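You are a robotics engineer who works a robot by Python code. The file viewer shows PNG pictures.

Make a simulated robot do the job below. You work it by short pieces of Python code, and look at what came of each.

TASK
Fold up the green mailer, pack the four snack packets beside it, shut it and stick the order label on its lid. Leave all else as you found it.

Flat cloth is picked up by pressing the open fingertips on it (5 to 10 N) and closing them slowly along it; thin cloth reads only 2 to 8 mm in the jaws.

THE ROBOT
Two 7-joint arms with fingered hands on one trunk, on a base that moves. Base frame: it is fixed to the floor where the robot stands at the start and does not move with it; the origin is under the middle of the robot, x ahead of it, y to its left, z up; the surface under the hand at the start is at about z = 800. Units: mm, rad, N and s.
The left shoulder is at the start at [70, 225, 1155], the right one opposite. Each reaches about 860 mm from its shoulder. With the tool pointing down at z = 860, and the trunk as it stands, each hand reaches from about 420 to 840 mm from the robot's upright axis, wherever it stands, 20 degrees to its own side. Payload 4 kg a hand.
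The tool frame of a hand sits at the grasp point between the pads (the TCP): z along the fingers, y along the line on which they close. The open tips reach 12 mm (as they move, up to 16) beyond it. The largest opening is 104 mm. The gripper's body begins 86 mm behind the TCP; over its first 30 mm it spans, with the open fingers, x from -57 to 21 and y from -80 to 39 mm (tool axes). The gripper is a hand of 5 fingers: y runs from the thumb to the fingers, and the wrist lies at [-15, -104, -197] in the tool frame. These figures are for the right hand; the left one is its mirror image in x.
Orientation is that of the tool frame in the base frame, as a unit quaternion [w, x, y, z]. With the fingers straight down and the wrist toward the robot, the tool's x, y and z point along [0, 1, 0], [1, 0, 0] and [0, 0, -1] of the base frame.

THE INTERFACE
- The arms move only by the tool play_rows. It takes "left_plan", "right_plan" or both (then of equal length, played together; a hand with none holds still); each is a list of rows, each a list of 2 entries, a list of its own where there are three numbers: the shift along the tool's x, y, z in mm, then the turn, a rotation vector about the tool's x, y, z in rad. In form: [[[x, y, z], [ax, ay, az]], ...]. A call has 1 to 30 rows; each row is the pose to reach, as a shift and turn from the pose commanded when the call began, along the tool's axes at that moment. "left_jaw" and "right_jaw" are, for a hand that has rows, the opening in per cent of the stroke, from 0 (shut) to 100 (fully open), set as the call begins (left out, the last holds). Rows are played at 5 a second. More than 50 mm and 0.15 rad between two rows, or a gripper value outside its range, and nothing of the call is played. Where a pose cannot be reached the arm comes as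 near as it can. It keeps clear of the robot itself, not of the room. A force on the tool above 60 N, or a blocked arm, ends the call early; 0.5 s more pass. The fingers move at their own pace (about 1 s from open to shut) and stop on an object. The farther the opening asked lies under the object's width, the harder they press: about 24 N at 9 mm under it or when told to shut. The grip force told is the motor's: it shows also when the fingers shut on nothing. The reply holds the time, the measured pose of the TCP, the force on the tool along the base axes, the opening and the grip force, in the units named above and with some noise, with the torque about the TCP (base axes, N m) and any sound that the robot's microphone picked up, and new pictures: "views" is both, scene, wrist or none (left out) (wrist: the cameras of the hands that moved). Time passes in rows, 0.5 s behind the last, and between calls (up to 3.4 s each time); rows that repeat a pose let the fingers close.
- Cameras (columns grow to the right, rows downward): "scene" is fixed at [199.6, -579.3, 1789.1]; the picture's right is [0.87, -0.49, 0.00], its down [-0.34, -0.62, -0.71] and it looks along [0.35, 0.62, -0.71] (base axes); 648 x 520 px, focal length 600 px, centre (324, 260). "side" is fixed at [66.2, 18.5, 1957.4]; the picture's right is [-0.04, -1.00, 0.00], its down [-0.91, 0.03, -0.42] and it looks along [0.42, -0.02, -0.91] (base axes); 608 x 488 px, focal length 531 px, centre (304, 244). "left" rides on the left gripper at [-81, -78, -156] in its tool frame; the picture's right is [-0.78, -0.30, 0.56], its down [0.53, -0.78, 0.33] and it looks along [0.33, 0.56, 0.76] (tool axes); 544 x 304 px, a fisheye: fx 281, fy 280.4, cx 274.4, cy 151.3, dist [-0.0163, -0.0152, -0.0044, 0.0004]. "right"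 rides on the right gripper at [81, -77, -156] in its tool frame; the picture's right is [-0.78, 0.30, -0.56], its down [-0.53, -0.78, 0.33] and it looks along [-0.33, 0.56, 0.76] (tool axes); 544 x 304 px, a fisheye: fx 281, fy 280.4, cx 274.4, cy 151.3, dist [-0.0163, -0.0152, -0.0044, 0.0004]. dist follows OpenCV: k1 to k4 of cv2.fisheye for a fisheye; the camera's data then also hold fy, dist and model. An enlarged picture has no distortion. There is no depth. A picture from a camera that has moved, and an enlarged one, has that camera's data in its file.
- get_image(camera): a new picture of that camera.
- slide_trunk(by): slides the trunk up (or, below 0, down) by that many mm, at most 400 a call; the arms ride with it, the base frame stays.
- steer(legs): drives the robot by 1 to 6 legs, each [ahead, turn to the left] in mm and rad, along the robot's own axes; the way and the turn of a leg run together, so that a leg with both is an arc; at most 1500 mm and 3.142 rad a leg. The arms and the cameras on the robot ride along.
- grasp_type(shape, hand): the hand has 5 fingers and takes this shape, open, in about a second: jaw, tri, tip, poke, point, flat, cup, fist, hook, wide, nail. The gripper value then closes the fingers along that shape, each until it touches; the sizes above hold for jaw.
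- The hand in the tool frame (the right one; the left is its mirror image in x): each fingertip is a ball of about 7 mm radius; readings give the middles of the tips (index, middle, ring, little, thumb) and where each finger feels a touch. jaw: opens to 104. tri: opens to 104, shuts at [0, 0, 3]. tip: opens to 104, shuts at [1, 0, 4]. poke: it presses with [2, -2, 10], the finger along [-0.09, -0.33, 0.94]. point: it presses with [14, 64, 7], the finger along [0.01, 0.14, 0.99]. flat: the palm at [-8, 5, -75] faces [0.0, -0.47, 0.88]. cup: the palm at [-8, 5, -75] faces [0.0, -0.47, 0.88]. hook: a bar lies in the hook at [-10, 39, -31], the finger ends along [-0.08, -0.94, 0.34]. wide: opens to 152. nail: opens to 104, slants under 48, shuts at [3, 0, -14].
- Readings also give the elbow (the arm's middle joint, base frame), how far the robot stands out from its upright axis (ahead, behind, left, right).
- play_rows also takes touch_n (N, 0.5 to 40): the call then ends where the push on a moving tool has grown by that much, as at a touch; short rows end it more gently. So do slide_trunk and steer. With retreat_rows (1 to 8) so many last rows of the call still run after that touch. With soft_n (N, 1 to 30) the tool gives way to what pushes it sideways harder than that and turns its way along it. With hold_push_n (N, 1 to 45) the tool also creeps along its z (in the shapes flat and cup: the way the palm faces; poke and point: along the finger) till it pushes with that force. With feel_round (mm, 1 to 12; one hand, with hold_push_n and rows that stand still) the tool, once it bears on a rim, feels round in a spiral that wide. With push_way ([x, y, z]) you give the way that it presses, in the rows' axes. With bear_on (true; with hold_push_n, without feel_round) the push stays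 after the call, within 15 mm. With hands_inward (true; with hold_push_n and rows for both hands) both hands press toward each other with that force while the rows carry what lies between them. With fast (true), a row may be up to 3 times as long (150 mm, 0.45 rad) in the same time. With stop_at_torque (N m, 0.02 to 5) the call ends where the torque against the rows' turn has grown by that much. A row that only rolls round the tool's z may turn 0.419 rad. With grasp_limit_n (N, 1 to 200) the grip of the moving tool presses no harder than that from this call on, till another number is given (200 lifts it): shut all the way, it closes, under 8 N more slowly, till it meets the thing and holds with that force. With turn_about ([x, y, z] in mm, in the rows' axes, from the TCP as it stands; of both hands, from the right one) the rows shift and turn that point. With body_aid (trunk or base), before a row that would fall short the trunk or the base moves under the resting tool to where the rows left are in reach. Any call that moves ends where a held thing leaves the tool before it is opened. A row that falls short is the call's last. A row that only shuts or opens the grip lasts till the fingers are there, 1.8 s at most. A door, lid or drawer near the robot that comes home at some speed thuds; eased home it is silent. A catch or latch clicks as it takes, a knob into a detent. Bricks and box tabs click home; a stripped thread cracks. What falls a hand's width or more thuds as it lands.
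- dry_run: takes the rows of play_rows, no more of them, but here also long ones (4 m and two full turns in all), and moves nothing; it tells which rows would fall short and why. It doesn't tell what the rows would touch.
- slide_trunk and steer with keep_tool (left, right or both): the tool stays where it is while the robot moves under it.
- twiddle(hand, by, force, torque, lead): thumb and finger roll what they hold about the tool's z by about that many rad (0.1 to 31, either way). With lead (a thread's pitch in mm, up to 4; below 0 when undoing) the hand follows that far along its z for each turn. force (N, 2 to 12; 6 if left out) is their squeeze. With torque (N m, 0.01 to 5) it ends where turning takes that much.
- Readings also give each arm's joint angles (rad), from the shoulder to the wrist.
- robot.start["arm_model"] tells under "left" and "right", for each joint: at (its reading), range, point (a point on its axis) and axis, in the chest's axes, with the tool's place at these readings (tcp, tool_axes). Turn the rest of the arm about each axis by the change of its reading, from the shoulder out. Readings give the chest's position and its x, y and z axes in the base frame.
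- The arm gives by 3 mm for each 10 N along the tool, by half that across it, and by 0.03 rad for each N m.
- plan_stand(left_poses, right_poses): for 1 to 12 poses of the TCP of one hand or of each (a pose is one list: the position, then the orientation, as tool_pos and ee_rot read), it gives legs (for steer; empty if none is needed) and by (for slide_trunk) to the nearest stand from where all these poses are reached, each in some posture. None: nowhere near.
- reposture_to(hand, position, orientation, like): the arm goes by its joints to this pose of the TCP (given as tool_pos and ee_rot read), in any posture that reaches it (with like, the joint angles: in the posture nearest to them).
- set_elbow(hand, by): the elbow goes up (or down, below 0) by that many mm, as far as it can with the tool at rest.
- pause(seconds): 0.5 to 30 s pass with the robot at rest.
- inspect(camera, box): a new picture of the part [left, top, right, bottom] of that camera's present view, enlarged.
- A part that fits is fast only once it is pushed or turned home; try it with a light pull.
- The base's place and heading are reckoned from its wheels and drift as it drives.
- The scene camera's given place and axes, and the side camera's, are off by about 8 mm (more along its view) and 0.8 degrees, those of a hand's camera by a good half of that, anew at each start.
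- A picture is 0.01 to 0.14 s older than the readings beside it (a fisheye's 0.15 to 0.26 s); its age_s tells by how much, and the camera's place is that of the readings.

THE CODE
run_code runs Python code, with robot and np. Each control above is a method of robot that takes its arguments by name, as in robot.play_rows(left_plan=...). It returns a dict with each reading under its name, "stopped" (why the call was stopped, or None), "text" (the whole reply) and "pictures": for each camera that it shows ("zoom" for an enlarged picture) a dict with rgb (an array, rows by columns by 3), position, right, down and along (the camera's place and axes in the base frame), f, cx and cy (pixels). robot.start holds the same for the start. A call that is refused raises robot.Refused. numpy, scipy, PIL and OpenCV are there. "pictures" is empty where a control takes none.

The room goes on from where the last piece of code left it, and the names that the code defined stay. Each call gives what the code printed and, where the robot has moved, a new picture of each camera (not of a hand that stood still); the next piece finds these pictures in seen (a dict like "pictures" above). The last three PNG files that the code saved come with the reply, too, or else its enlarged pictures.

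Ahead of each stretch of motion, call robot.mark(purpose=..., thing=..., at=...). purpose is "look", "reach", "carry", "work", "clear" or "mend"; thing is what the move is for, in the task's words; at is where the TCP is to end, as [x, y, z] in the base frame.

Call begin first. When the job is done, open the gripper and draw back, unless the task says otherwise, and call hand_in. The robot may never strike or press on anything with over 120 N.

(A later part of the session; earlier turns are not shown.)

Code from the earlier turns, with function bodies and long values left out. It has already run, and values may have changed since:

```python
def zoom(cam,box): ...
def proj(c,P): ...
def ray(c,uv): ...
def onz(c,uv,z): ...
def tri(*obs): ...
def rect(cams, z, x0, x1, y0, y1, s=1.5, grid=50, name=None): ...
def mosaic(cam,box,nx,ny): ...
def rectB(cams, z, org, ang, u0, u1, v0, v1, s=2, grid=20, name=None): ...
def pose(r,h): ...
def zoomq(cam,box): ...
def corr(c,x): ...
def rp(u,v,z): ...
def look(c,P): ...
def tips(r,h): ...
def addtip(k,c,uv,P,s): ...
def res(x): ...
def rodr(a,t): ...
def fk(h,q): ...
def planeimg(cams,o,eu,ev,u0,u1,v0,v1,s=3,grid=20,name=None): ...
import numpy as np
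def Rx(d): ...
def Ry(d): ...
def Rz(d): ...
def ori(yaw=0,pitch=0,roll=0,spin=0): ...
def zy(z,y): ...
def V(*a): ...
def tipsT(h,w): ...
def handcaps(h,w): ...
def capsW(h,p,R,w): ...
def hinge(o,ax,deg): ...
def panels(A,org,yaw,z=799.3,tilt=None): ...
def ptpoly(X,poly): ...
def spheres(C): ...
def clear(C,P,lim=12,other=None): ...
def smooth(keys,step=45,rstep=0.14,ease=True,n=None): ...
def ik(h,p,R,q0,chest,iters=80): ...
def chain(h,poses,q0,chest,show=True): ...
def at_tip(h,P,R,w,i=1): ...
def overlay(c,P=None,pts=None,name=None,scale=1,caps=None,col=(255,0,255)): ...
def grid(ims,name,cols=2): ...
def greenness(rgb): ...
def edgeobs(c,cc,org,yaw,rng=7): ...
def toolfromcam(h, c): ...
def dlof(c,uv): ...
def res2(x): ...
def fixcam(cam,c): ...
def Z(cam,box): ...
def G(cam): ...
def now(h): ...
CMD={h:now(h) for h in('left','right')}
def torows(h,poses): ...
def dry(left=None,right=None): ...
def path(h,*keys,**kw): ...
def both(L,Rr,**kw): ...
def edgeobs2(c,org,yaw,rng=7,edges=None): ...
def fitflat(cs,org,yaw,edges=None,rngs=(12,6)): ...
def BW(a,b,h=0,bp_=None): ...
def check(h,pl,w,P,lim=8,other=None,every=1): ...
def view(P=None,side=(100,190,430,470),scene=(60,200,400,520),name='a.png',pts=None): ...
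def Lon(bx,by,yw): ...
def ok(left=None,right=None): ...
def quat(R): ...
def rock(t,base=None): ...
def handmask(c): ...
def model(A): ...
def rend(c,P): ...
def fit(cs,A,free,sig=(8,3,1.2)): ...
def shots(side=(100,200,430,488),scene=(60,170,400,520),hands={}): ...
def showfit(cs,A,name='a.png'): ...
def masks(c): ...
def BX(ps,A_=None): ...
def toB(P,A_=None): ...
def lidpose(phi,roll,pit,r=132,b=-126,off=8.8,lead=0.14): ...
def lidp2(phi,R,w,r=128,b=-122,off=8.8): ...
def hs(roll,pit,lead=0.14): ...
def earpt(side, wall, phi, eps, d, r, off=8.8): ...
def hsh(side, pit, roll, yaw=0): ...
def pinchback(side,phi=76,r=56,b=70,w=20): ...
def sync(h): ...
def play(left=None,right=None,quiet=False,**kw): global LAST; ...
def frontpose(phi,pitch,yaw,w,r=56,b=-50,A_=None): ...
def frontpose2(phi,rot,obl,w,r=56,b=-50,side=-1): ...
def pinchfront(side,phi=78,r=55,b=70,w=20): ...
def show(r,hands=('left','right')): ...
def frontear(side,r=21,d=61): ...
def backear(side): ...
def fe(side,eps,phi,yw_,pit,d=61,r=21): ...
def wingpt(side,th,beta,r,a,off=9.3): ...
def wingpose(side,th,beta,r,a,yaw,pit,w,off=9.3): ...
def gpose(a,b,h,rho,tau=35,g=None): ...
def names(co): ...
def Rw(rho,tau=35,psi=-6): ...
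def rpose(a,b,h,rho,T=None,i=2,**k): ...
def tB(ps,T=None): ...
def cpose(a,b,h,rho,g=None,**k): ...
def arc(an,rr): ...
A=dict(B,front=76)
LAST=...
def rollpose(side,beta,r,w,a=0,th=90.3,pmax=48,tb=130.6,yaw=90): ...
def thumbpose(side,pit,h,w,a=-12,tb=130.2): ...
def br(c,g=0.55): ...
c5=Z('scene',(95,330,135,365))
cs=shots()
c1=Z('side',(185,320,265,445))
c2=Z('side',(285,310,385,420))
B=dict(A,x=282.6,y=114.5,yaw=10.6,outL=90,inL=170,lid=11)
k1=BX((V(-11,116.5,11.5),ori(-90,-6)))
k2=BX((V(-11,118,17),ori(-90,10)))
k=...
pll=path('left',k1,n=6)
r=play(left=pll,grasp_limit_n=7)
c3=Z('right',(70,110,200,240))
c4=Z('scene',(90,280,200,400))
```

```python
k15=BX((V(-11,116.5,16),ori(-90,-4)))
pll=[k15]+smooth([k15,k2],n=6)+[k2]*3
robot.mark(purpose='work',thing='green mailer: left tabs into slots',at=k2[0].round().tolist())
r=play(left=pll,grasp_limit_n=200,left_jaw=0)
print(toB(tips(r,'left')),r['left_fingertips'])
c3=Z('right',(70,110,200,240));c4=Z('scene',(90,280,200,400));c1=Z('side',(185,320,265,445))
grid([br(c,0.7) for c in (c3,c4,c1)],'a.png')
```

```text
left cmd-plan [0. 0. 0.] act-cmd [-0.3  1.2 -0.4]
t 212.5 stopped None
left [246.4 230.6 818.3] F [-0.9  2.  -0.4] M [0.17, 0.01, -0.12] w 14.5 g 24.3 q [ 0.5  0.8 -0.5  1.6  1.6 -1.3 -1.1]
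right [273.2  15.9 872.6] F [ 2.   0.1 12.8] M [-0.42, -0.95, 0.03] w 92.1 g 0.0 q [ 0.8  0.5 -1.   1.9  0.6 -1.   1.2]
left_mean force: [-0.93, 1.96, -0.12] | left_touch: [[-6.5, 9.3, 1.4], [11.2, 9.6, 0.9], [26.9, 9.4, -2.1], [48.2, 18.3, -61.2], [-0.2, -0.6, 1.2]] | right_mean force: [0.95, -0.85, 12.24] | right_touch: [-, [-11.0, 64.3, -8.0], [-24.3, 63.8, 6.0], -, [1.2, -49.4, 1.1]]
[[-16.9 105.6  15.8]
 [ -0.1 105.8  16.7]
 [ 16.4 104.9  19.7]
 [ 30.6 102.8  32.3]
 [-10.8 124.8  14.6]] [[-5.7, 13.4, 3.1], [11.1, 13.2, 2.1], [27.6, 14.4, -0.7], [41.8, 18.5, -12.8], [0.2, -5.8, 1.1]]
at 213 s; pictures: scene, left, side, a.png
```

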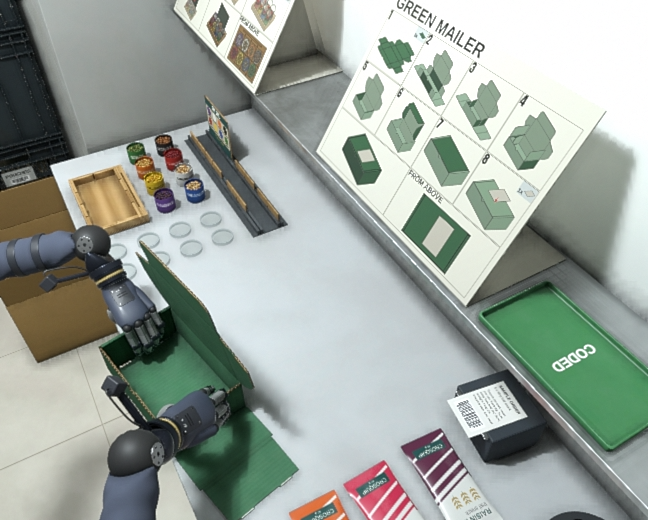

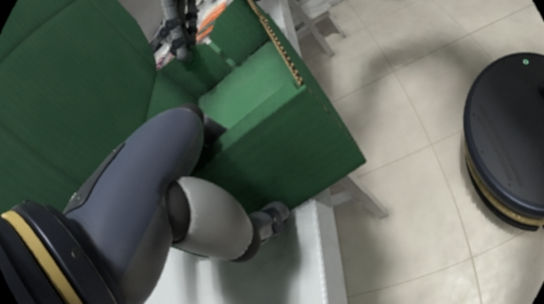

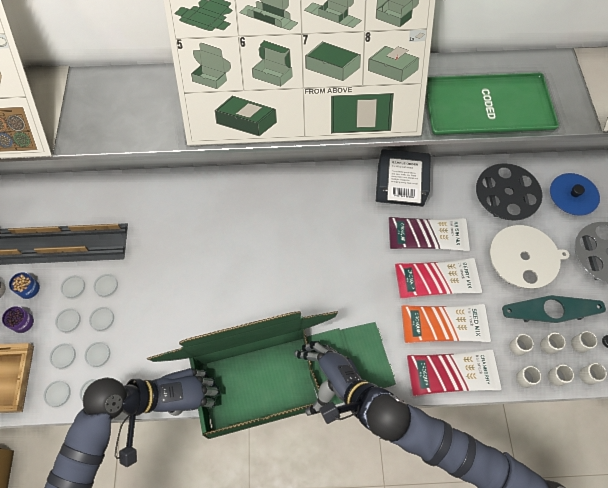

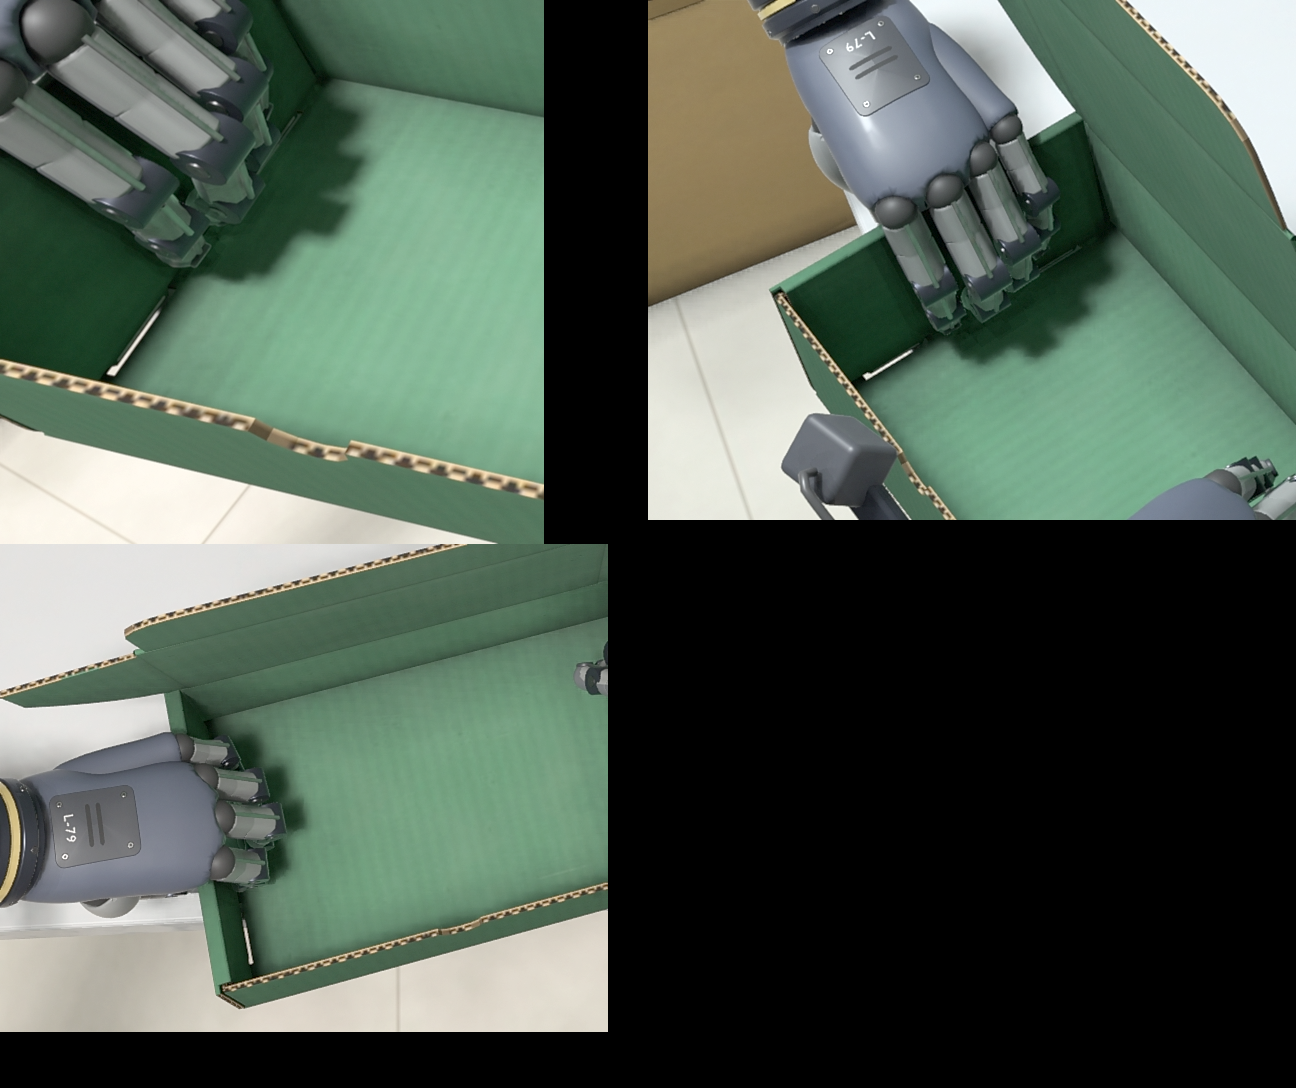

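```python
k3=BX((V(-11,119,9),ori(-90,-3)))
pll=path('left',k3,n=6)+[k3]*2
robot.mark(purpose='work',thing='green mailer: left tabs into slots',at=k3[0].round().tolist())
r=play(left=pll)
print(toB(tips(r,'left')),r['left_fingertips'])
c3=Z('right',(85,165,135,215));c4=Z('scene',(115,345,165,385));c1=Z('side',(195,395,235,440));c5=Z('scene',(95,330,135,365))
grid([br(c,0.6) for c in (c3,c4,c1,c5)],'a.png')
```

```text
left cmd-plan [0. 0. 0.] act-cmd [ 0.2 -1.6  5.7]
t 214.8 stopped None
left [246.7 228.8 816.4] F [-1.9 -3.  11. ] M [-0.08, 0.01, -0.09] w 12.1 g 23.5 q [ 0.6  0.8 -0.6  1.7  1.5 -1.4 -0.9]
right [272.8  14.9 872.1] F [ 2.3 -0.7 11.4] M [-0.46, -0.85, 0.03] w 91.9 g 0.0 q [ 0.8  0.5 -1.   1.9  0.6 -1.   1.2]
left_mean force: [-2.51, -2.34, 10.89] | left_touch: [[-5.5, 8.5, 4.1], [11.3, 7.3, 1.1], [26.8, 7.1, -0.8], -, [-0.6, -2.4, 1.5]] | right_mean force: [2.13, 0.52, 10.87] | right_touch: [-, [-10.3, 64.1, -8.6], [-23.6, 64.9, 6.3], -, [1.6, -49.1, 0.8]]
[[-17.2 105.9  11.3]
 [  0.  105.1  12.6]
 [ 17.  105.4  15.8]
 [ 30.5  98.1  26.8]
 [-10.5 124.4  13. ]] [[-6.0, 11.7, 2.8], [11.2, 12.3, 1.6], [28.2, 11.8, -1.5], [41.8, 18.5, -12.8], [0.6, -6.9, 2.0]]
at 215 s; pictures: scene, left, side, a.png
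```

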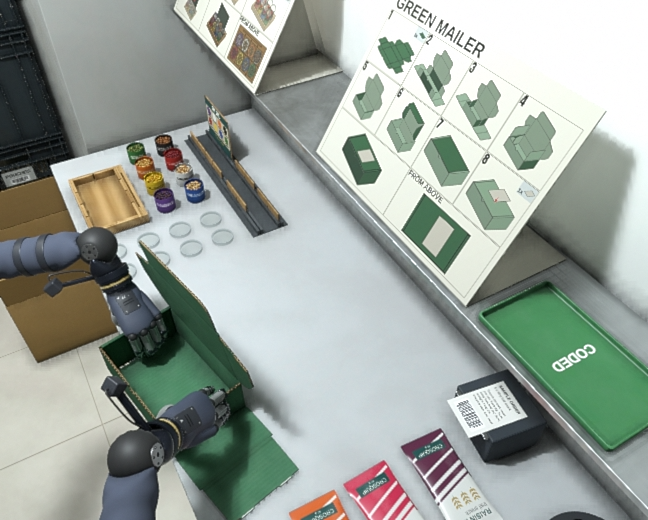

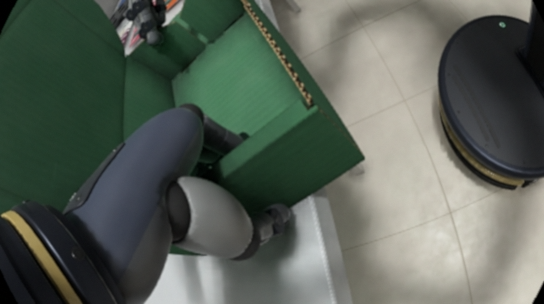

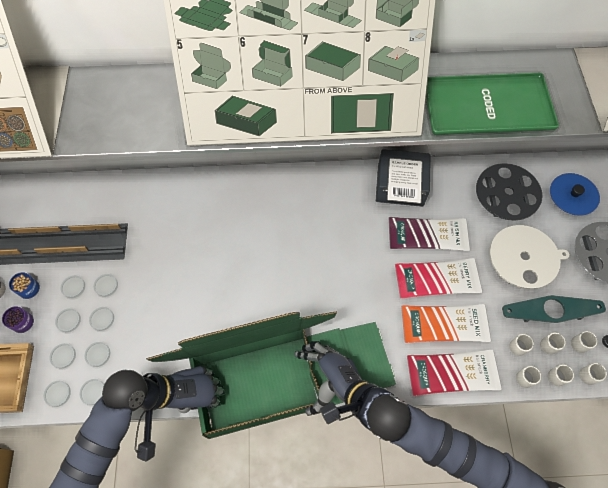

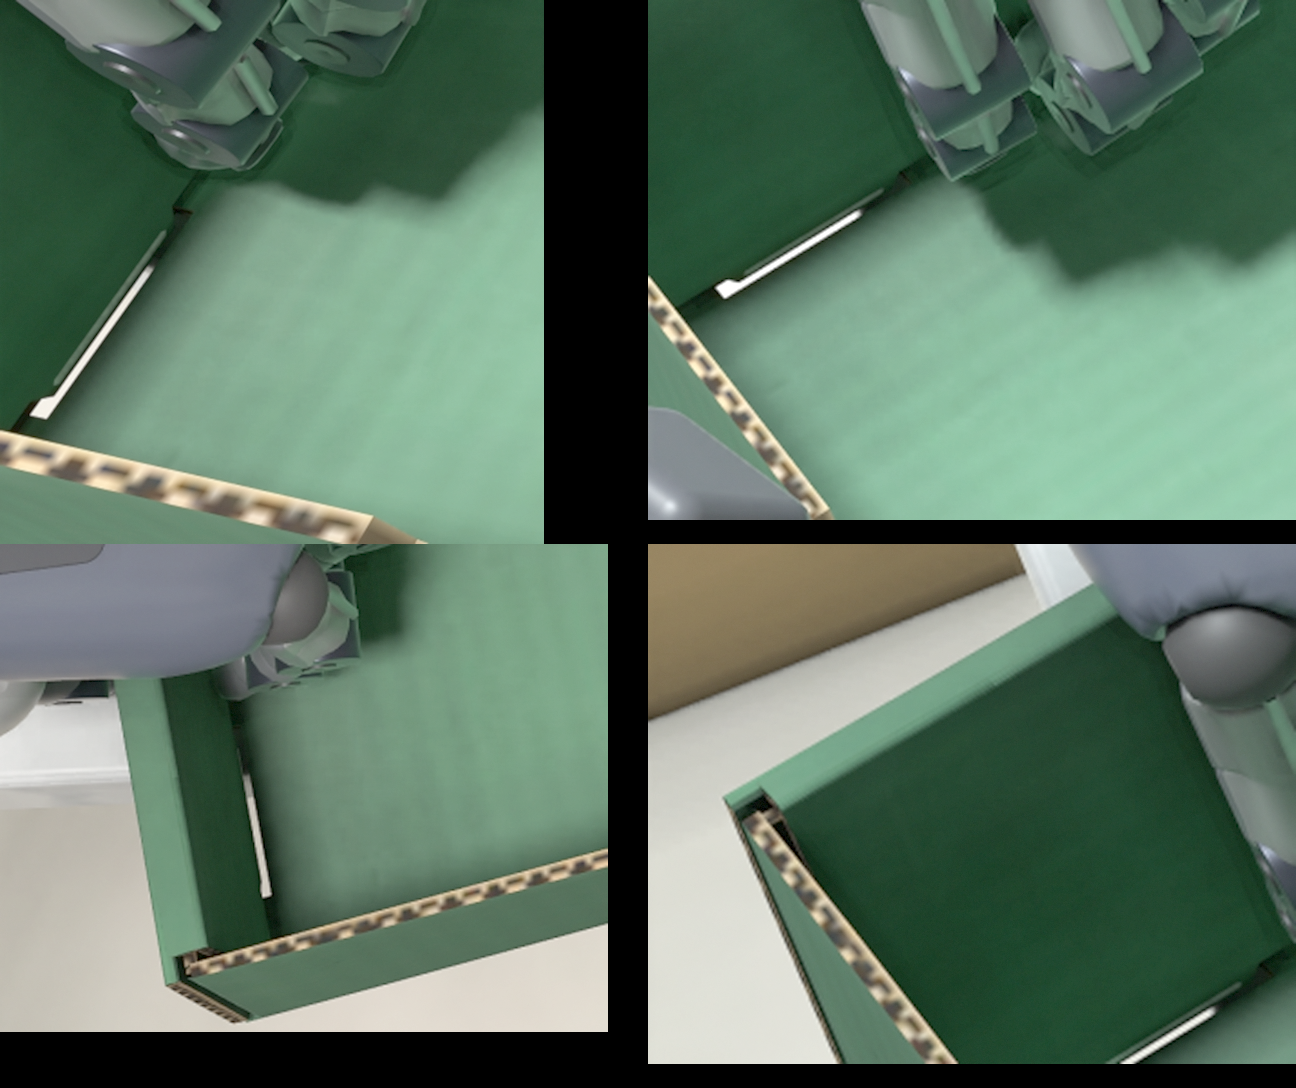

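```python
print(LAST['text']);print([k for k in LAST])
c3=Z('right',(92,178,118,208));c4=Z('scene',(116,356,140,376))
A.update(inL=180,outL=90,ebL=90,efL=90)
grid([br(c,0.45) for c in (c3,c4)],'a.png')
```

```text
clock: 214.8
left_tool_pos: [246.7, 228.8, 816.4]
left_ee_rot: [-0.023, 0.995, 0.096, 0.0]
left_contact_force: [-1.9, -3.0, 11.0]
left_mean force: [-2.51, -2.34, 10.89]
left_moment: [-0.08, 0.01, -0.09]
left_width: 12.1
left_gripper_force: 23.5
left_shape: jaw
left_fingertips: [[-6.0, 11.7, 2.8], [11.2, 12.3, 1.6], [28.2, 11.8, -1.5], [41.8, 18.5, -12.8], [0.6, -6.9, 2.0]]
left_touch: [[-5.5, 8.5, 4.1], [11.3, 7.3, 1.1], [26.8, 7.1, -0.8], -, [-0.6, -2.4, 1.5]]
left_joint angles: [0.634, 0.817, -0.635, 1.656, 1.452, -1.361, -0.894]
left_elbow: [-32.7, 455.5, 976.4]
right_tool_pos: [272.8, 14.9, 872.1]
right_ee_rot: [-0.213, 0.633, 0.716, 0.204]
right_contact_force: [2.3, -0.7, 11.4]
right_mean force: [2.13, 0.52, 10.87]
right_moment: [-0.46, -0.85, 0.03]
right_width: 91.9
right_gripper_force: 0.0
right_shape: jaw
right_fingertips: [[5.9, 57.3, 2.9], [-7.3, 60.5, 4.3], [-28.1, 59.1, -0.2], [-43.0, 55.6, -18.7], [1.1, -55.7, 1.4]]
right_touch: [-, [-10.3, 64.1, -8.6], [-23.6, 64.9, 6.3], -, [1.6, -49.1, 0.8]]
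right_joint angles: [0.782, 0.539, -1.019, 1.906, 0.649, -1.014, 1.229]
right_elbow: [26.6, -382.9, 954.4]
left joints allow a turn about the tool's z of: [2.443, -2.269]
trunk travel left (down, up): [-650.0, 290.0]
robot x, y, heading: [-255.0, 1.5, -0.0]
stands out: [607.0, 270.0, 537.0, 456.0]
chest position: [-258.2, -2.1, 1153.9]
chest axes: [[1.0, 0.0013, 0.0024], [-0.0013, 1.0, 0.0007], [-0.0024, -0.0007, 1.0]]
['stopped', 'text', 'clock', 'left_tool_pos', 'left_ee_rot', 'left_contact_force', 'left_mean force', 'left_moment', 'left_width', 'left_gripper_force', 'left_shape', 'left_fingertips', 'left_touch', 'left_joint angles', 'left_elbow', 'right_tool_pos', 'right_ee_rot', 'right_contact_force', 'right_mean force', 'right_moment', 'right_width', 'right_gripper_force', 'right_shape', 'right_fingertips', 'right_touch', 'right_joint angles', 'right_elbow', "left joints allow a turn about the tool's z of", 'trunk travel left (down, up)', 'robot x, y, heading', 'stands out', 'chest position', 'chest axes', 'pictures']
at 217 s; pictures: a.png
```

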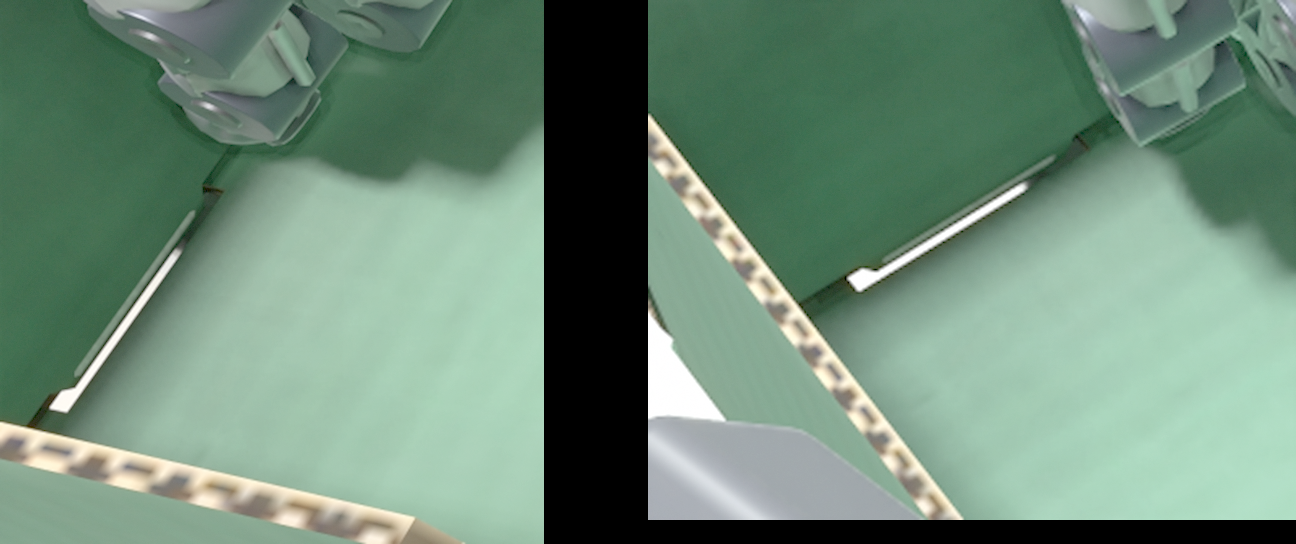

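```python
C=capsW('left',V(0,0,0),np.eye(3),10)
for c in C: print(c[0],c[1].round(),c[2].round(),c[3])
def foldgap(pit,h,b=117.5,w=10):
    out=[]
    for n,p,q,rad in capsW('left',V(-11,b,h),ori(-90,pit),w):
        if n in('cuff','wrist','cam','stalk'): continue
        S=np.linspace(p,q,30);S=S[np.abs(S[:,0])<74]
        d=np.hypot(S[:,1]-np.clip(S[:,1],112.5,122),np.maximum(S[:,2]-83,0));i=d.argmin()
        if S[i,2]>70 and d[i]-rad<6: out.append(f"{n} {d[i]-rad:.0f} ({np.degrees(np.arctan2(S[i,1]-np.clip(S[i,1],112.5,122),S[i,2]-83)):.0f})")
    return out
for pit in(10,15,20,25,30,40):
    for h in(14,18,22,26,30,36): print(pit,h,foldgap(pit,h))
```

```text
i1 [ -7.  34. -75.] [ -6.  25. -33.] 9.0
i2 [ -6.  25. -33.] [ -6.  18. -11.] 8.5
i3 [ -6.  18. -11.] [-6. 12.  4.] 7.3
m1 [ 11.  35. -77.] [ 11.  37. -33.] 9.0
m2 [ 11.  37. -33.] [ 11.  22. -10.] 8.5
m3 [ 11.  22. -10.] [11. 12.  4.] 7.3
r1 [ 28.  31. -79.] [ 28.  32. -36.] 9.0
r2 [ 28.  32. -36.] [ 28.  21. -13.] 8.5
r3 [ 28.  21. -13.] [27. 13.  0.] 7.3
l1 [ 44.  22. -83.] [ 43.  22. -47.] 9.0
l2 [ 43.  22. -47.] [ 42.  18. -28.] 8.5
l3 [ 42.  18. -28.] [ 42.  15. -13.] 7.3
t1 [ -6. -28. -84.] [ -3. -31. -58.] 17.0
t2 [ -3. -34. -50.] [  0. -22. -18.] 10.0
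t3 [  0. -22. -18.] [  0. -12.   3.] 7.8
palm [ -8.  24. -84.] [   1.  -35. -118.] 16.0
palm [ 15.  24. -84.] [  15.  -35. -118.] 16.0
palm [ 40.  24. -84.] [  30.  -35. -118.] 16.0
cuff [  15.  -80. -165.] [  15.  -68. -149.] 43.0
wrist [  15. -104. -197.] [  15.  -98. -189.] 47.0
cam [ -86.  -86. -168.] [ -83.  -80. -160.] 22.0
stalk [ -20.  -80. -165.] [ -80.  -84. -166.] 10.0
10 14 ['r1 6 (-80)', 'l1 -4 (-84)', 'palm 2 (-13)', 'palm 2 (-13)', 'palm 2 (-13)']
10 18 ['l1 -3 (-82)']
10 22 ['l1 -2 (-80)']
10 26 ['l1 -2 (-79)']
10 30 ['l1 -1 (-77)']
10 36 ['i1 5 (-125)', 'l1 0 (-72)']
15 14 ['i1 0 (-87)', 'm1 4 (-71)', 'r1 -0 (-74)', 'l1 -9 (180)', 'palm 2 (0)', 'palm 2 (0)', 'palm 2 (0)']
15 18 ['i1 0 (-90)', 'm1 5 (-74)', 'r1 1 (-69)', 'l1 -9 (-48)']
15 22 ['i1 1 (-83)', 'r1 2 (-73)', 'l1 -8 (-63)', 'l2 -4 (-157)']
15 26 ['i1 1 (-86)', 'r1 3 (-76)', 'l1 -6 (-65)', 'l2 -4 (-145)']
15 30 ['i1 1 (-88)', 'r1 4 (-72)', 'l1 -5 (-67)', 'l2 -4 (-117)']
15 36 ['i1 1 (-88)', 'l1 -3 (-48)', 'l2 -4 (-93)']
20 14 ['i1 -6 (-90)', 'm1 -2 (-69)', 'r1 -6 (-80)', 'l1 -9 (180)', 'palm 2 (5)', 'palm 2 (5)', 'palm 2 (5)']
20 18 ['i1 -5 (-73)', 'm1 -0 (-64)', 'r1 -4 (-67)', 'l1 -9 (180)']
20 22 ['i1 -5 (-81)', 'm1 1 (-70)', 'r1 -3 (-75)', 'l1 -9 (180)', 'l2 -8 (180)']
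20 26 ['i1 -4 (-86)', 'm1 3 (-66)', 'r1 -1 (-68)', 'l1 -9 (180)', 'l2 -8 (180)']
20 30 ['i1 -3 (-75)', 'm1 4 (-70)', 'r1 0 (-64)', 'l1 -9 (180)', 'l2 -8 (180)']
20 36 ['i1 -3 (-76)', 'i2 -1 (-134)', 'r1 2 (-67)', 'l1 -5 (0)', 'l2 -8 (-128)']
25 14 ['i1 -9 (180)', 'm1 -7 (-71)', 'r1 -9 (180)', 'l1 -9 (180)', 'palm 4 (28)', 'palm 4 (28)', 'palm 4 (28)']
25 18 ['i1 -9 (180)', 'm1 -5 (-59)', 'r1 -9 (180)', 'l1 -9 (180)']
25 22 ['i1 -9 (180)', 'm1 -3 (-55)', 'r1 -7 (-50)', 'l1 -9 (180)', 'l2 -8 (180)']
25 26 ['i1 -9 (-157)', 'm1 -2 (-65)', 'r1 -6 (-72)', 'l1 -9 (180)', 'l2 -8 (180)']
25 30 ['i1 -8 (-52)', 'i2 -5 (-162)', 'm1 0 (-61)', 'r1 -4 (-63)', 'l1 -9 (180)', 'l2 -8 (180)']
25 36 ['i1 -7 (-67)', 'i2 -5 (-148)', 'm1 3 (-65)', 'r1 -1 (-67)', 'l1 -4 (0)', 'l2 -8 (180)']
30 14 ['i1 -9 (180)', 'm1 -9 (180)', 'r1 -9 (180)']
30 18 ['i1 -9 (180)', 'm1 -9 (180)', 'r1 -9 (180)']
30 22 ['i1 -9 (180)', 'm1 -8 (-27)', 'r1 -9 (180)', 'l1 -9 (180)', 'l2 -8 (180)']
30 26 ['i1 -9 (180)', 'm1 -6 (-66)', 'r1 -9 (180)', 'r2 -3 (-152)', 'l1 -9 (180)', 'l2 -8 (180)']
30 30 ['i1 -9 (180)', 'i2 -8 (-178)', 'm1 -4 (-60)', 'r1 -8 (-70)', 'r2 -3 (-138)', 'l1 -9 (180)', 'l2 -8 (180)']
30 36 ['i1 -9 (180)', 'i2 -8 (-177)', 'm1 -0 (-56)', 'r1 -4 (-54)', 'r2 -3 (-88)', 'l1 -5 (0)', 'l2 -8 (180)']
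40 14 ['m1 -9 (180)']
40 18 ['m1 -9 (180)', 'r1 -9 (180)']
40 22 ['m1 -9 (180)', 'm2 -6 (-171)', 'r1 -9 (180)', 'r2 -8 (180)', 'l1 -0 (142)']
40 26 ['i1 -9 (180)', 'm1 -9 (180)', 'm2 -6 (-166)', 'r1 -9 (180)', 'r2 -8 (180)', 'l1 -0 (129)']
40 30 ['i1 -9 (180)', 'i2 -8 (180)', 'm1 -9 (180)', 'm2 -6 (-155)', 'r1 -9 (180)', 'r2 -8 (180)', 'l1 -0 (109)']
40 36 ['i1 -9 (180)', 'i2 -8 (180)', 'm1 -6 (-50)', 'm2 -6 (-94)', 'r1 -8 (0)', 'r2 -8 (180)', 'l1 0 (71)']
at 217 s; pictures: none, as the robot has not moved
```

```python
k1=BX((V(-11,118.5,11),ori(-90,13)));k2=BX((V(-11,118.5,-4),ori(-90,13)))
pll=path('left',k1,n=4)+smooth([k1,k2],n=4)+[k2]*2
assert ok(left=pll)
robot.mark(purpose='work',thing='green mailer: left tabs into slots',at=k1[0].round().tolist())
r=play(left=pll,grasp_limit_n=10)
print(toB(tips(r,'left')),r['left_fingertips'],[k for k in r if 'sound' in k or 'hear' in k or 'mic' in k])
c3=Z('right',(92,178,118,208));c4=Z('scene',(116,356,140,376));c2=Z('left',(180,150,330,300));c5=Z('scene',(90,280,200,400))
grid([br(c,0.5) for c in (c3,c4,c2,c5)],'a.png')
```

```text
10 rows: in reach
left cmd-plan [0. 0. 0.] act-cmd [ 1.2 -0.7 14.4]
t 221.8 stopped None
left [247.8 229.2 812.1] F [-2.7  0.2 24.4] M [0.71, -0.28, -0.32] w 11.5 g 10.0 q [ 0.5  0.8 -0.5  1.6  1.7 -1.2 -1.1]
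right [272.8  14.6 872.1] F [5.  1.2 9. ] M [-0.47, -0.82, 0.09] w 91.3 g 0.2 q [ 0.8  0.5 -1.   1.9  0.7 -1.   1.2]
left_mean force: [-1.11, -0.26, 24.26] | left_touch: [[-5.9, 7.6, 3.4], [10.6, 7.2, 1.6], -, [47.8, 20.5, -63.3], [-1.0, -5.1, 5.3]] | right_mean force: [4.87, 0.79, 10.11] | right_touch: [-, [-10.6, 64.3, -8.2], [-23.7, 65.2, 6.5], -, [0.1, -49.0, 1.8]]
[[-16.  105.2   8.9]
 [  0.9 103.9  10. ]
 [ 16.7 104.3  14.2]
 [ 32.4  98.4  28.1]
 [-10.8 125.6   6.9]] [[-6.0, 11.9, 3.9], [10.9, 13.2, 3.6], [26.8, 13.5, -0.1], [43.0, 22.0, -11.9], [-1.0, -8.6, 1.7]] []
at 222 s; pictures: scene, left, side, a.png
```

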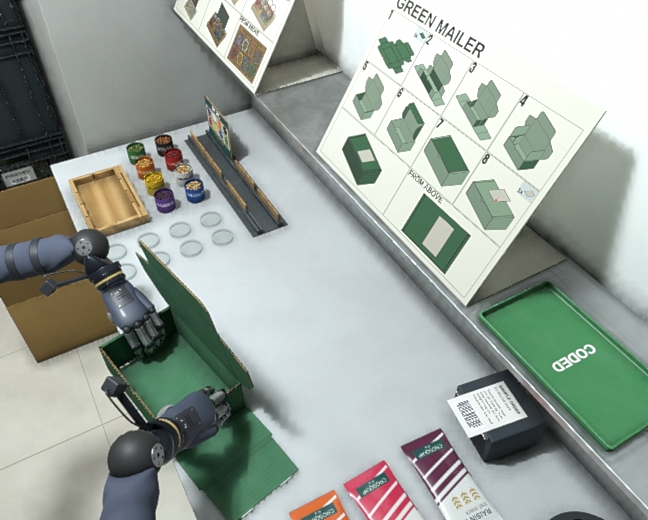

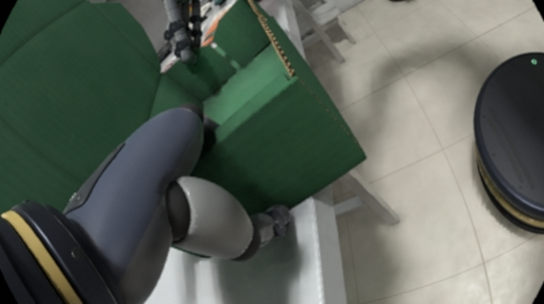

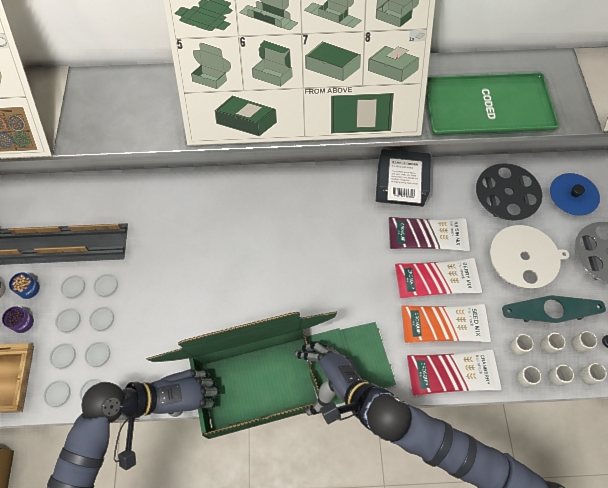

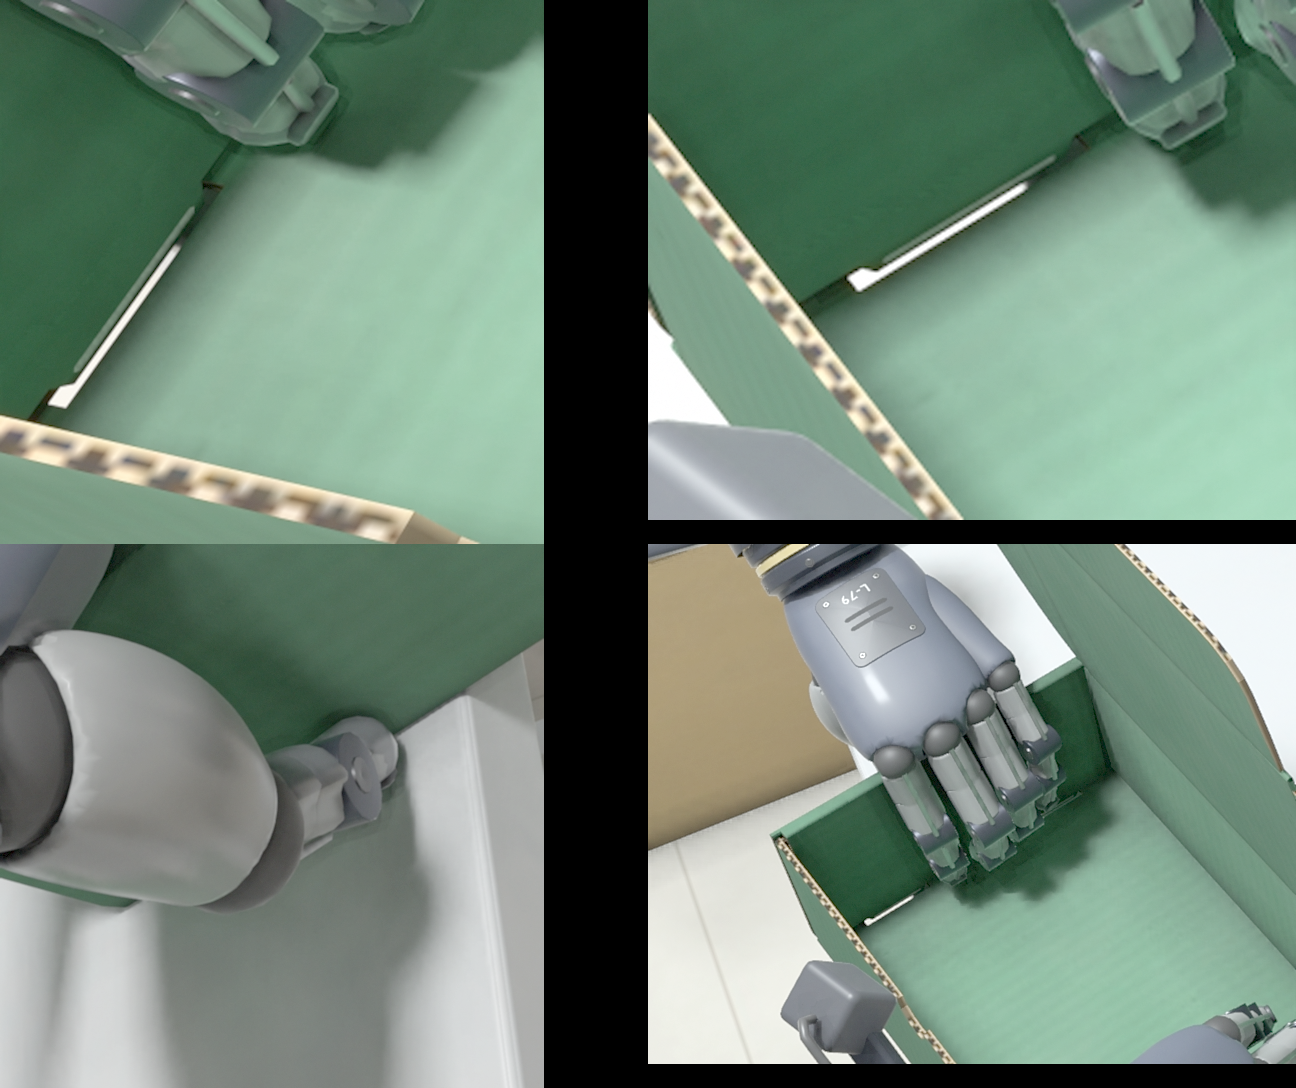

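```python
k1=BX((V(-11,116,17),ori(-90,4)))
pll=path('left',k1,n=4)+[k1]*2
robot.mark(purpose='clear',thing='green mailer: left double wall',at=k1[0].round().tolist())
r=play(left=pll,left_jaw=22,grasp_limit_n=200)
print(toB(tips(r,'left')),r['left_fingertips'])
c3=Z('right',(92,178,118,208));c4=Z('scene',(116,356,140,376));c2=Z('scene',(155,330,185,355));c5=Z('side',(200,400,225,425))
grid([br(c,0.5) for c in (c3,c4,c2,c5)],'a.png')
```

```text
left cmd-plan [0. 0. 0.] act-cmd [ 1.2  1.1 -0.2]
t 224.8 stopped None
left [248.3 228.5 818.5] F [-0.5  1.  -0.1] M [-0.01, -0.01, -0.02] w 20.2 g 0.1 q [ 0.6  0.8 -0.6  1.6  1.6 -1.3 -1. ]
right [273.6  14.3 872.5] F [ 1.9 -1.8 13.4] M [-0.51, -0.9, -0.04] w 92.7 g 0.1 q [ 0.8  0.5 -1.   1.9  0.6 -1.   1.2]
left_mean force: [0.14, -0.28, 0.78] | left_touch: [[-10.2, 18.2, 12.9], -, -, -, -] | right_mean force: [1.81, -1.14, 12.03] | right_touch: [-, [-11.1, 62.9, -8.3], [-23.6, 63.9, 6.1], -, [0.8, -49.5, 1.0]]
[[-15.6  99.1  14. ]
 [  1.5 100.3  14.7]
 [ 16.8  98.5  18.5]
 [ 33.3  96.3  30.7]
 [-10.7 132.1  13.7]] [[-6.0, 17.5, 4.1], [11.1, 16.3, 3.3], [26.5, 18.3, -0.3], [43.0, 21.4, -12.3], [-1.1, -15.5, 2.0]]
at 225 s; pictures: scene, left, side, a.png
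```

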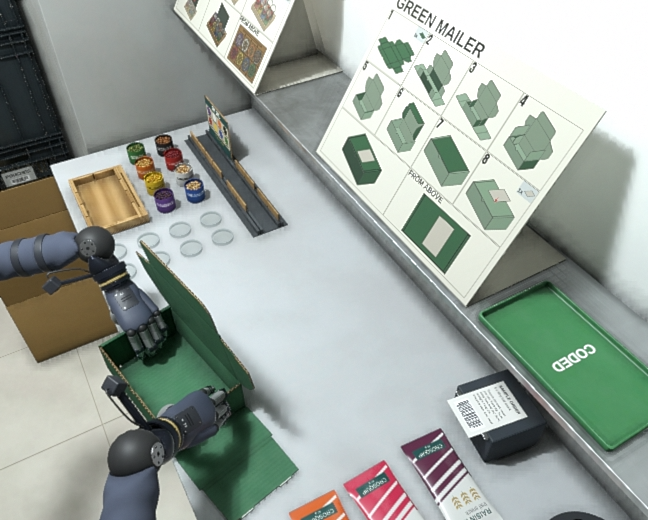

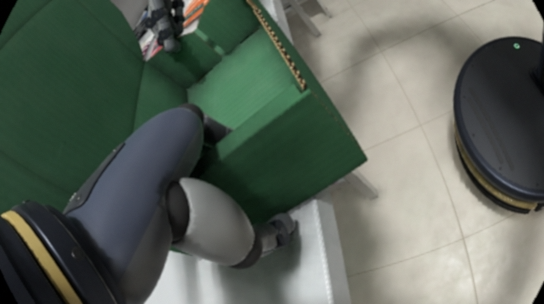

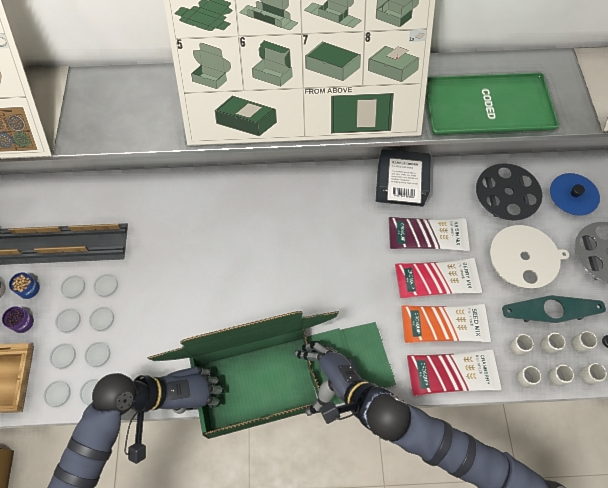

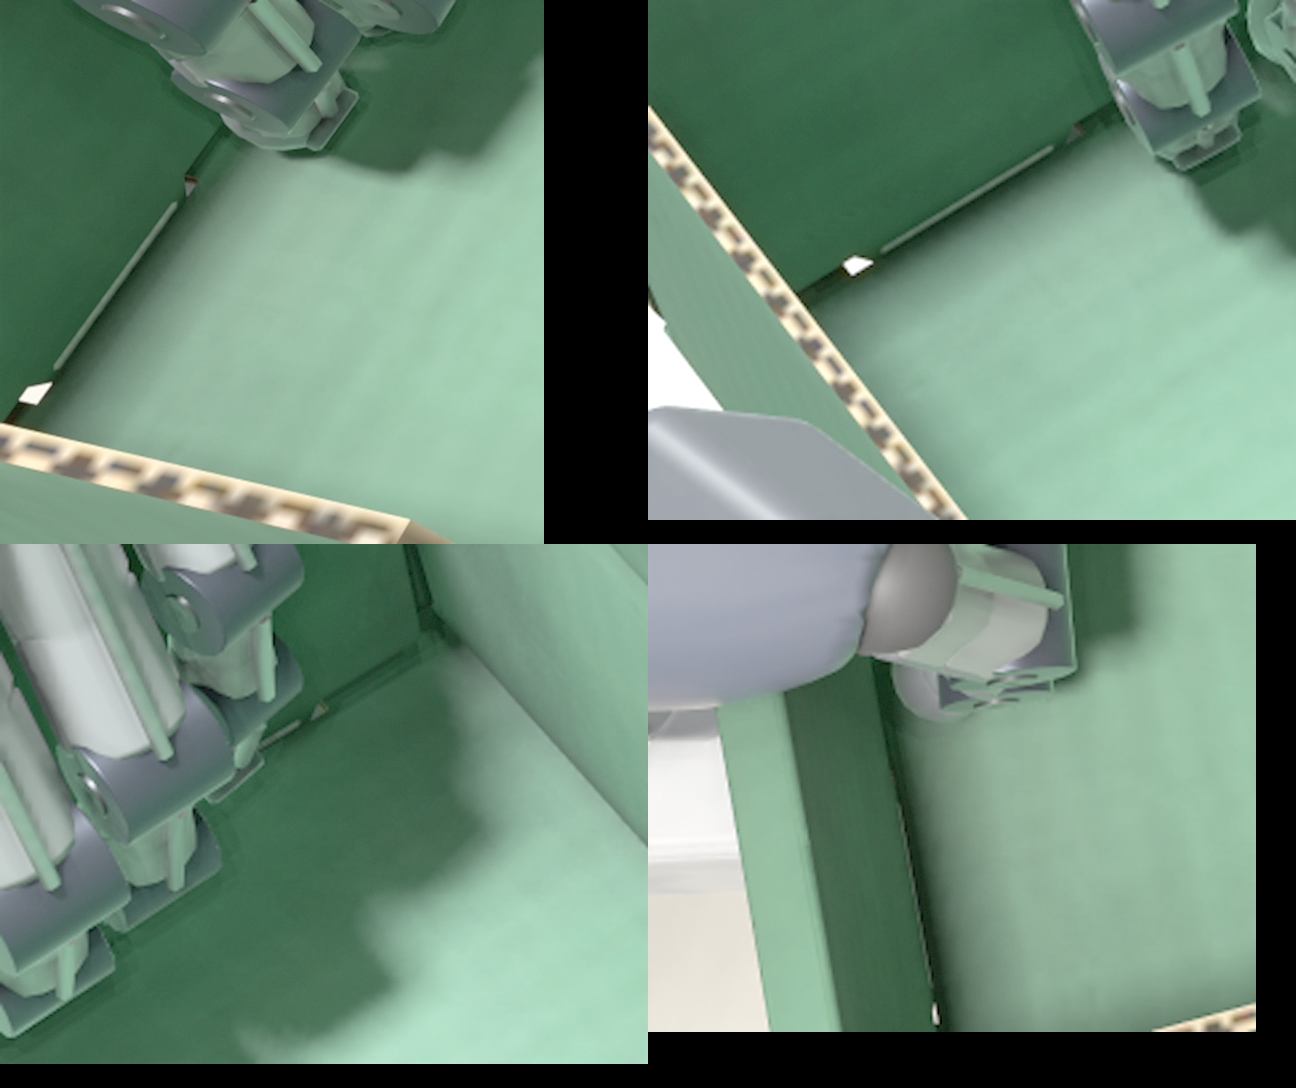

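```python
cs=shots();B=fit(cs,dict(A),['x','y','yaw','lid','back'])
A.update(x=281.6,y=116.0,yaw=11.4,lid=10)
def fpose(side,a,b,h,pit,w):
    hd='left' if side>0 else 'right';R=ori(-side*90,pit);return BX((V(a,side*b,h)-R@tipsT(hd,w)[1],R))
u1=BX((V(-15,117,70),ori(-90,5)));u2=fpose(1,-6,104,101,9,22);u3=fpose(1,-6,116,99,11,22);u4=fpose(1,-6,116,90,11,22);u5=fpose(1,-6,116,73,11,22)
pll=path('left',u1,u2,u3,u4,step=22)+smooth([u4,u5],n=4)+[u5]*2
check('left',pll,22,model(A),5);ok(left=pll)
c1=Z('side',(185,320,265,445));c4=Z('left',(270,130,400,260));grid([overlay(c,model(A)) for c in (c1,c4)],'a.png')
```

```text
{'x': 280.9, 'y': 113.4, 'yaw': 11.6, 'lid': 9.3, 'back': 90.4} cost 318
0 [247. 227. 829.] ['outL:t3 5']
1 [246. 227. 844.] ['outL:t3 5']
6 [238. 244. 892.] ['outL:m3 4', 'stripL:m3 2', 'inL:m3 2']
7 [238. 244. 889.] ['outL:m3 1', 'stripL:m3 -1', 'inL:m3 -1']
8 [238. 244. 884.] ['efL:i3 2', 'outL:m3 -3', 'stripL:m3 -6', 'inL:m3 -6']
9 [238. 244. 878.] ['efL:i3 -2', 'outL:i3 -3', 'stripL:r3 -7', 'inL:m3 -7']
10 [238. 244. 875.] ['efL:i3 -5', 'ebL:r3 5', 'outL:i3 -3', 'stripL:i3 -7', 'inL:i3 -8']
11 [238. 244. 875.] ['efL:i3 -5', 'ebL:r3 5', 'outL:i3 -3', 'stripL:i3 -7', 'inL:i3 -8']
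12 [238. 244. 875.] ['efL:i3 -5', 'ebL:r3 5', 'outL:i3 -3', 'stripL:i3 -7', 'inL:i3 -8']
13 rows: in reach
at 230 s; pictures: scene, side, a.png
```

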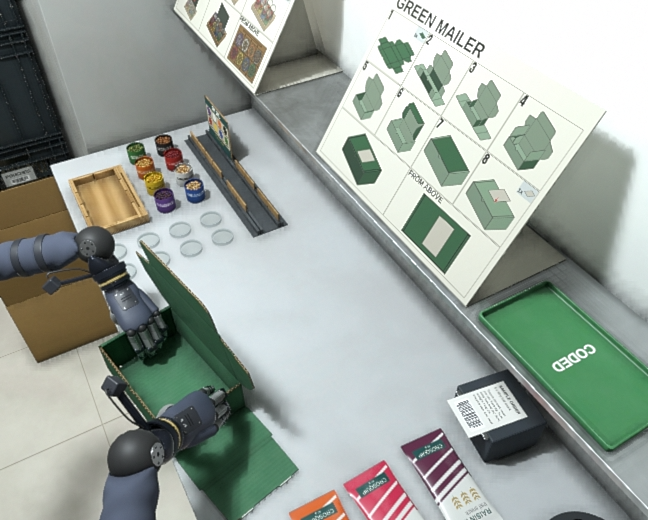

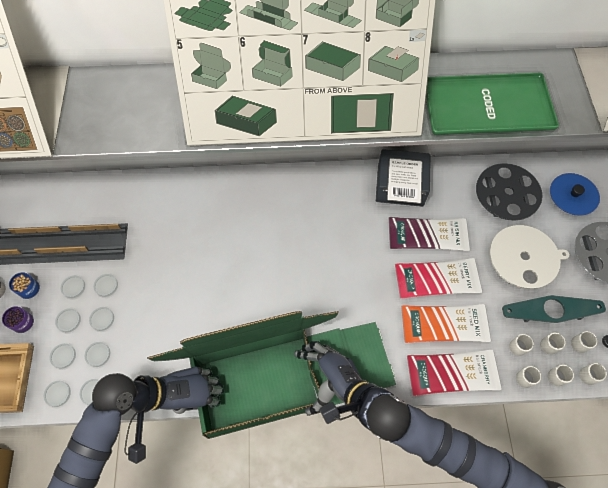

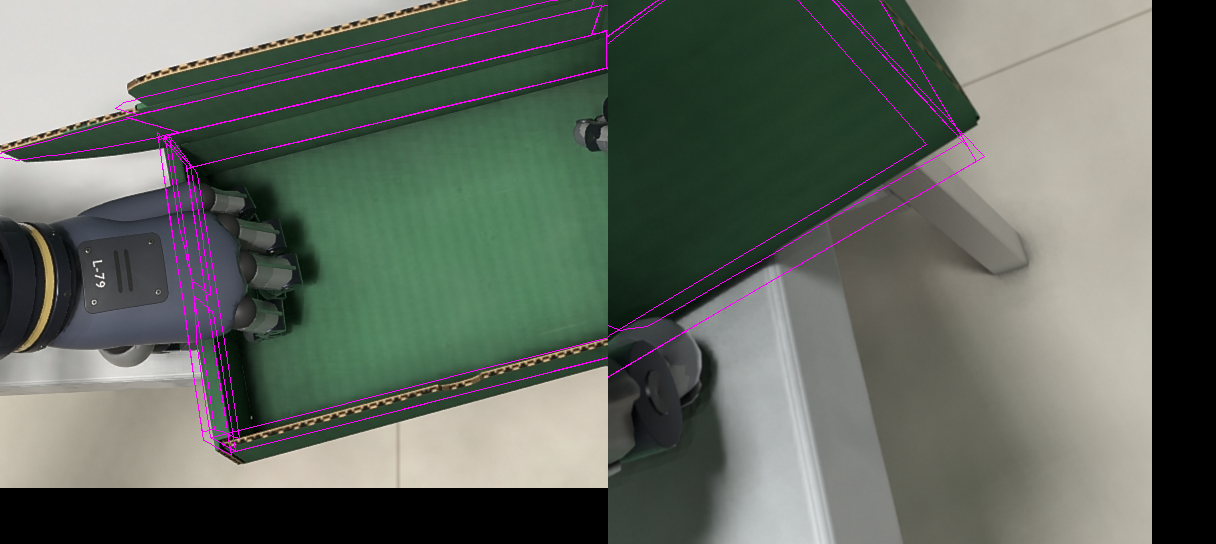

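```python
A.update(x=280.6,y=113.5,yaw=11.6,lid=9.5,back=90.5)
u1=BX((V(-13,117.5,70),ori(-90,5)));u2=fpose(1,-5,104,101,9,22);u3=fpose(1,-5,116,99,11,22)
pll=path('left',u1,u2,u3,step=24);check('left',pll,22,model(A),5)
robot.mark(purpose='reach',thing='green mailer: top of left inner wall',at=u3[0].round().tolist())
r=play(left=pll)
print(toB(tips(r,'left')))
c1=Z('side',(185,320,265,445));c4=Z('left',(230,150,400,304));c3=Z('right',(70,110,200,240));c2=Z('scene',(90,280,200,400))
grid([overlay(c,model(A),tips(r,'left')) for c in (c1,c4,c3,c2)],'a.png')
grid([br(c,0.6) for c in (c1,c4,c3,c2)],'b.png')
```

```text
left cmd-plan [0. 0. 0.] act-cmd [-0.8  0.   0.4]
t 231.2 stopped None
left [237.1 242.  901.6] F [-0.4 -0.3  0.5] M [-0.04, 0.0, -0.01] w 23.5 g 0.1 q [ 0.6  0.9 -0.4  1.7  1.7 -1.4 -0.9]
right [273.3  14.4 872.4] F [ 1.  -0.6 12.7] M [-0.49, -0.92, -0.06] w 92.2 g 0.0 q [ 0.8  0.5 -1.   1.9  0.6 -1.   1.2]
left_touch: [[-10.4, 19.2, 12.7], -, -, -, -] | right_touch: [-, [-10.9, 63.2, -8.7], [-23.2, 64.1, 6.2], -, [0.8, -50.0, 0.6]]
[[-22.8 114.9 100. ]
 [ -6.1 116.2  99.8]
 [ 10.2 115.6 103.5]
 [ 26.2 116.  116.1]
 [-16.7 153.   93.1]]
at 232 s; pictures: scene, left, side, a.png, b.png
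```

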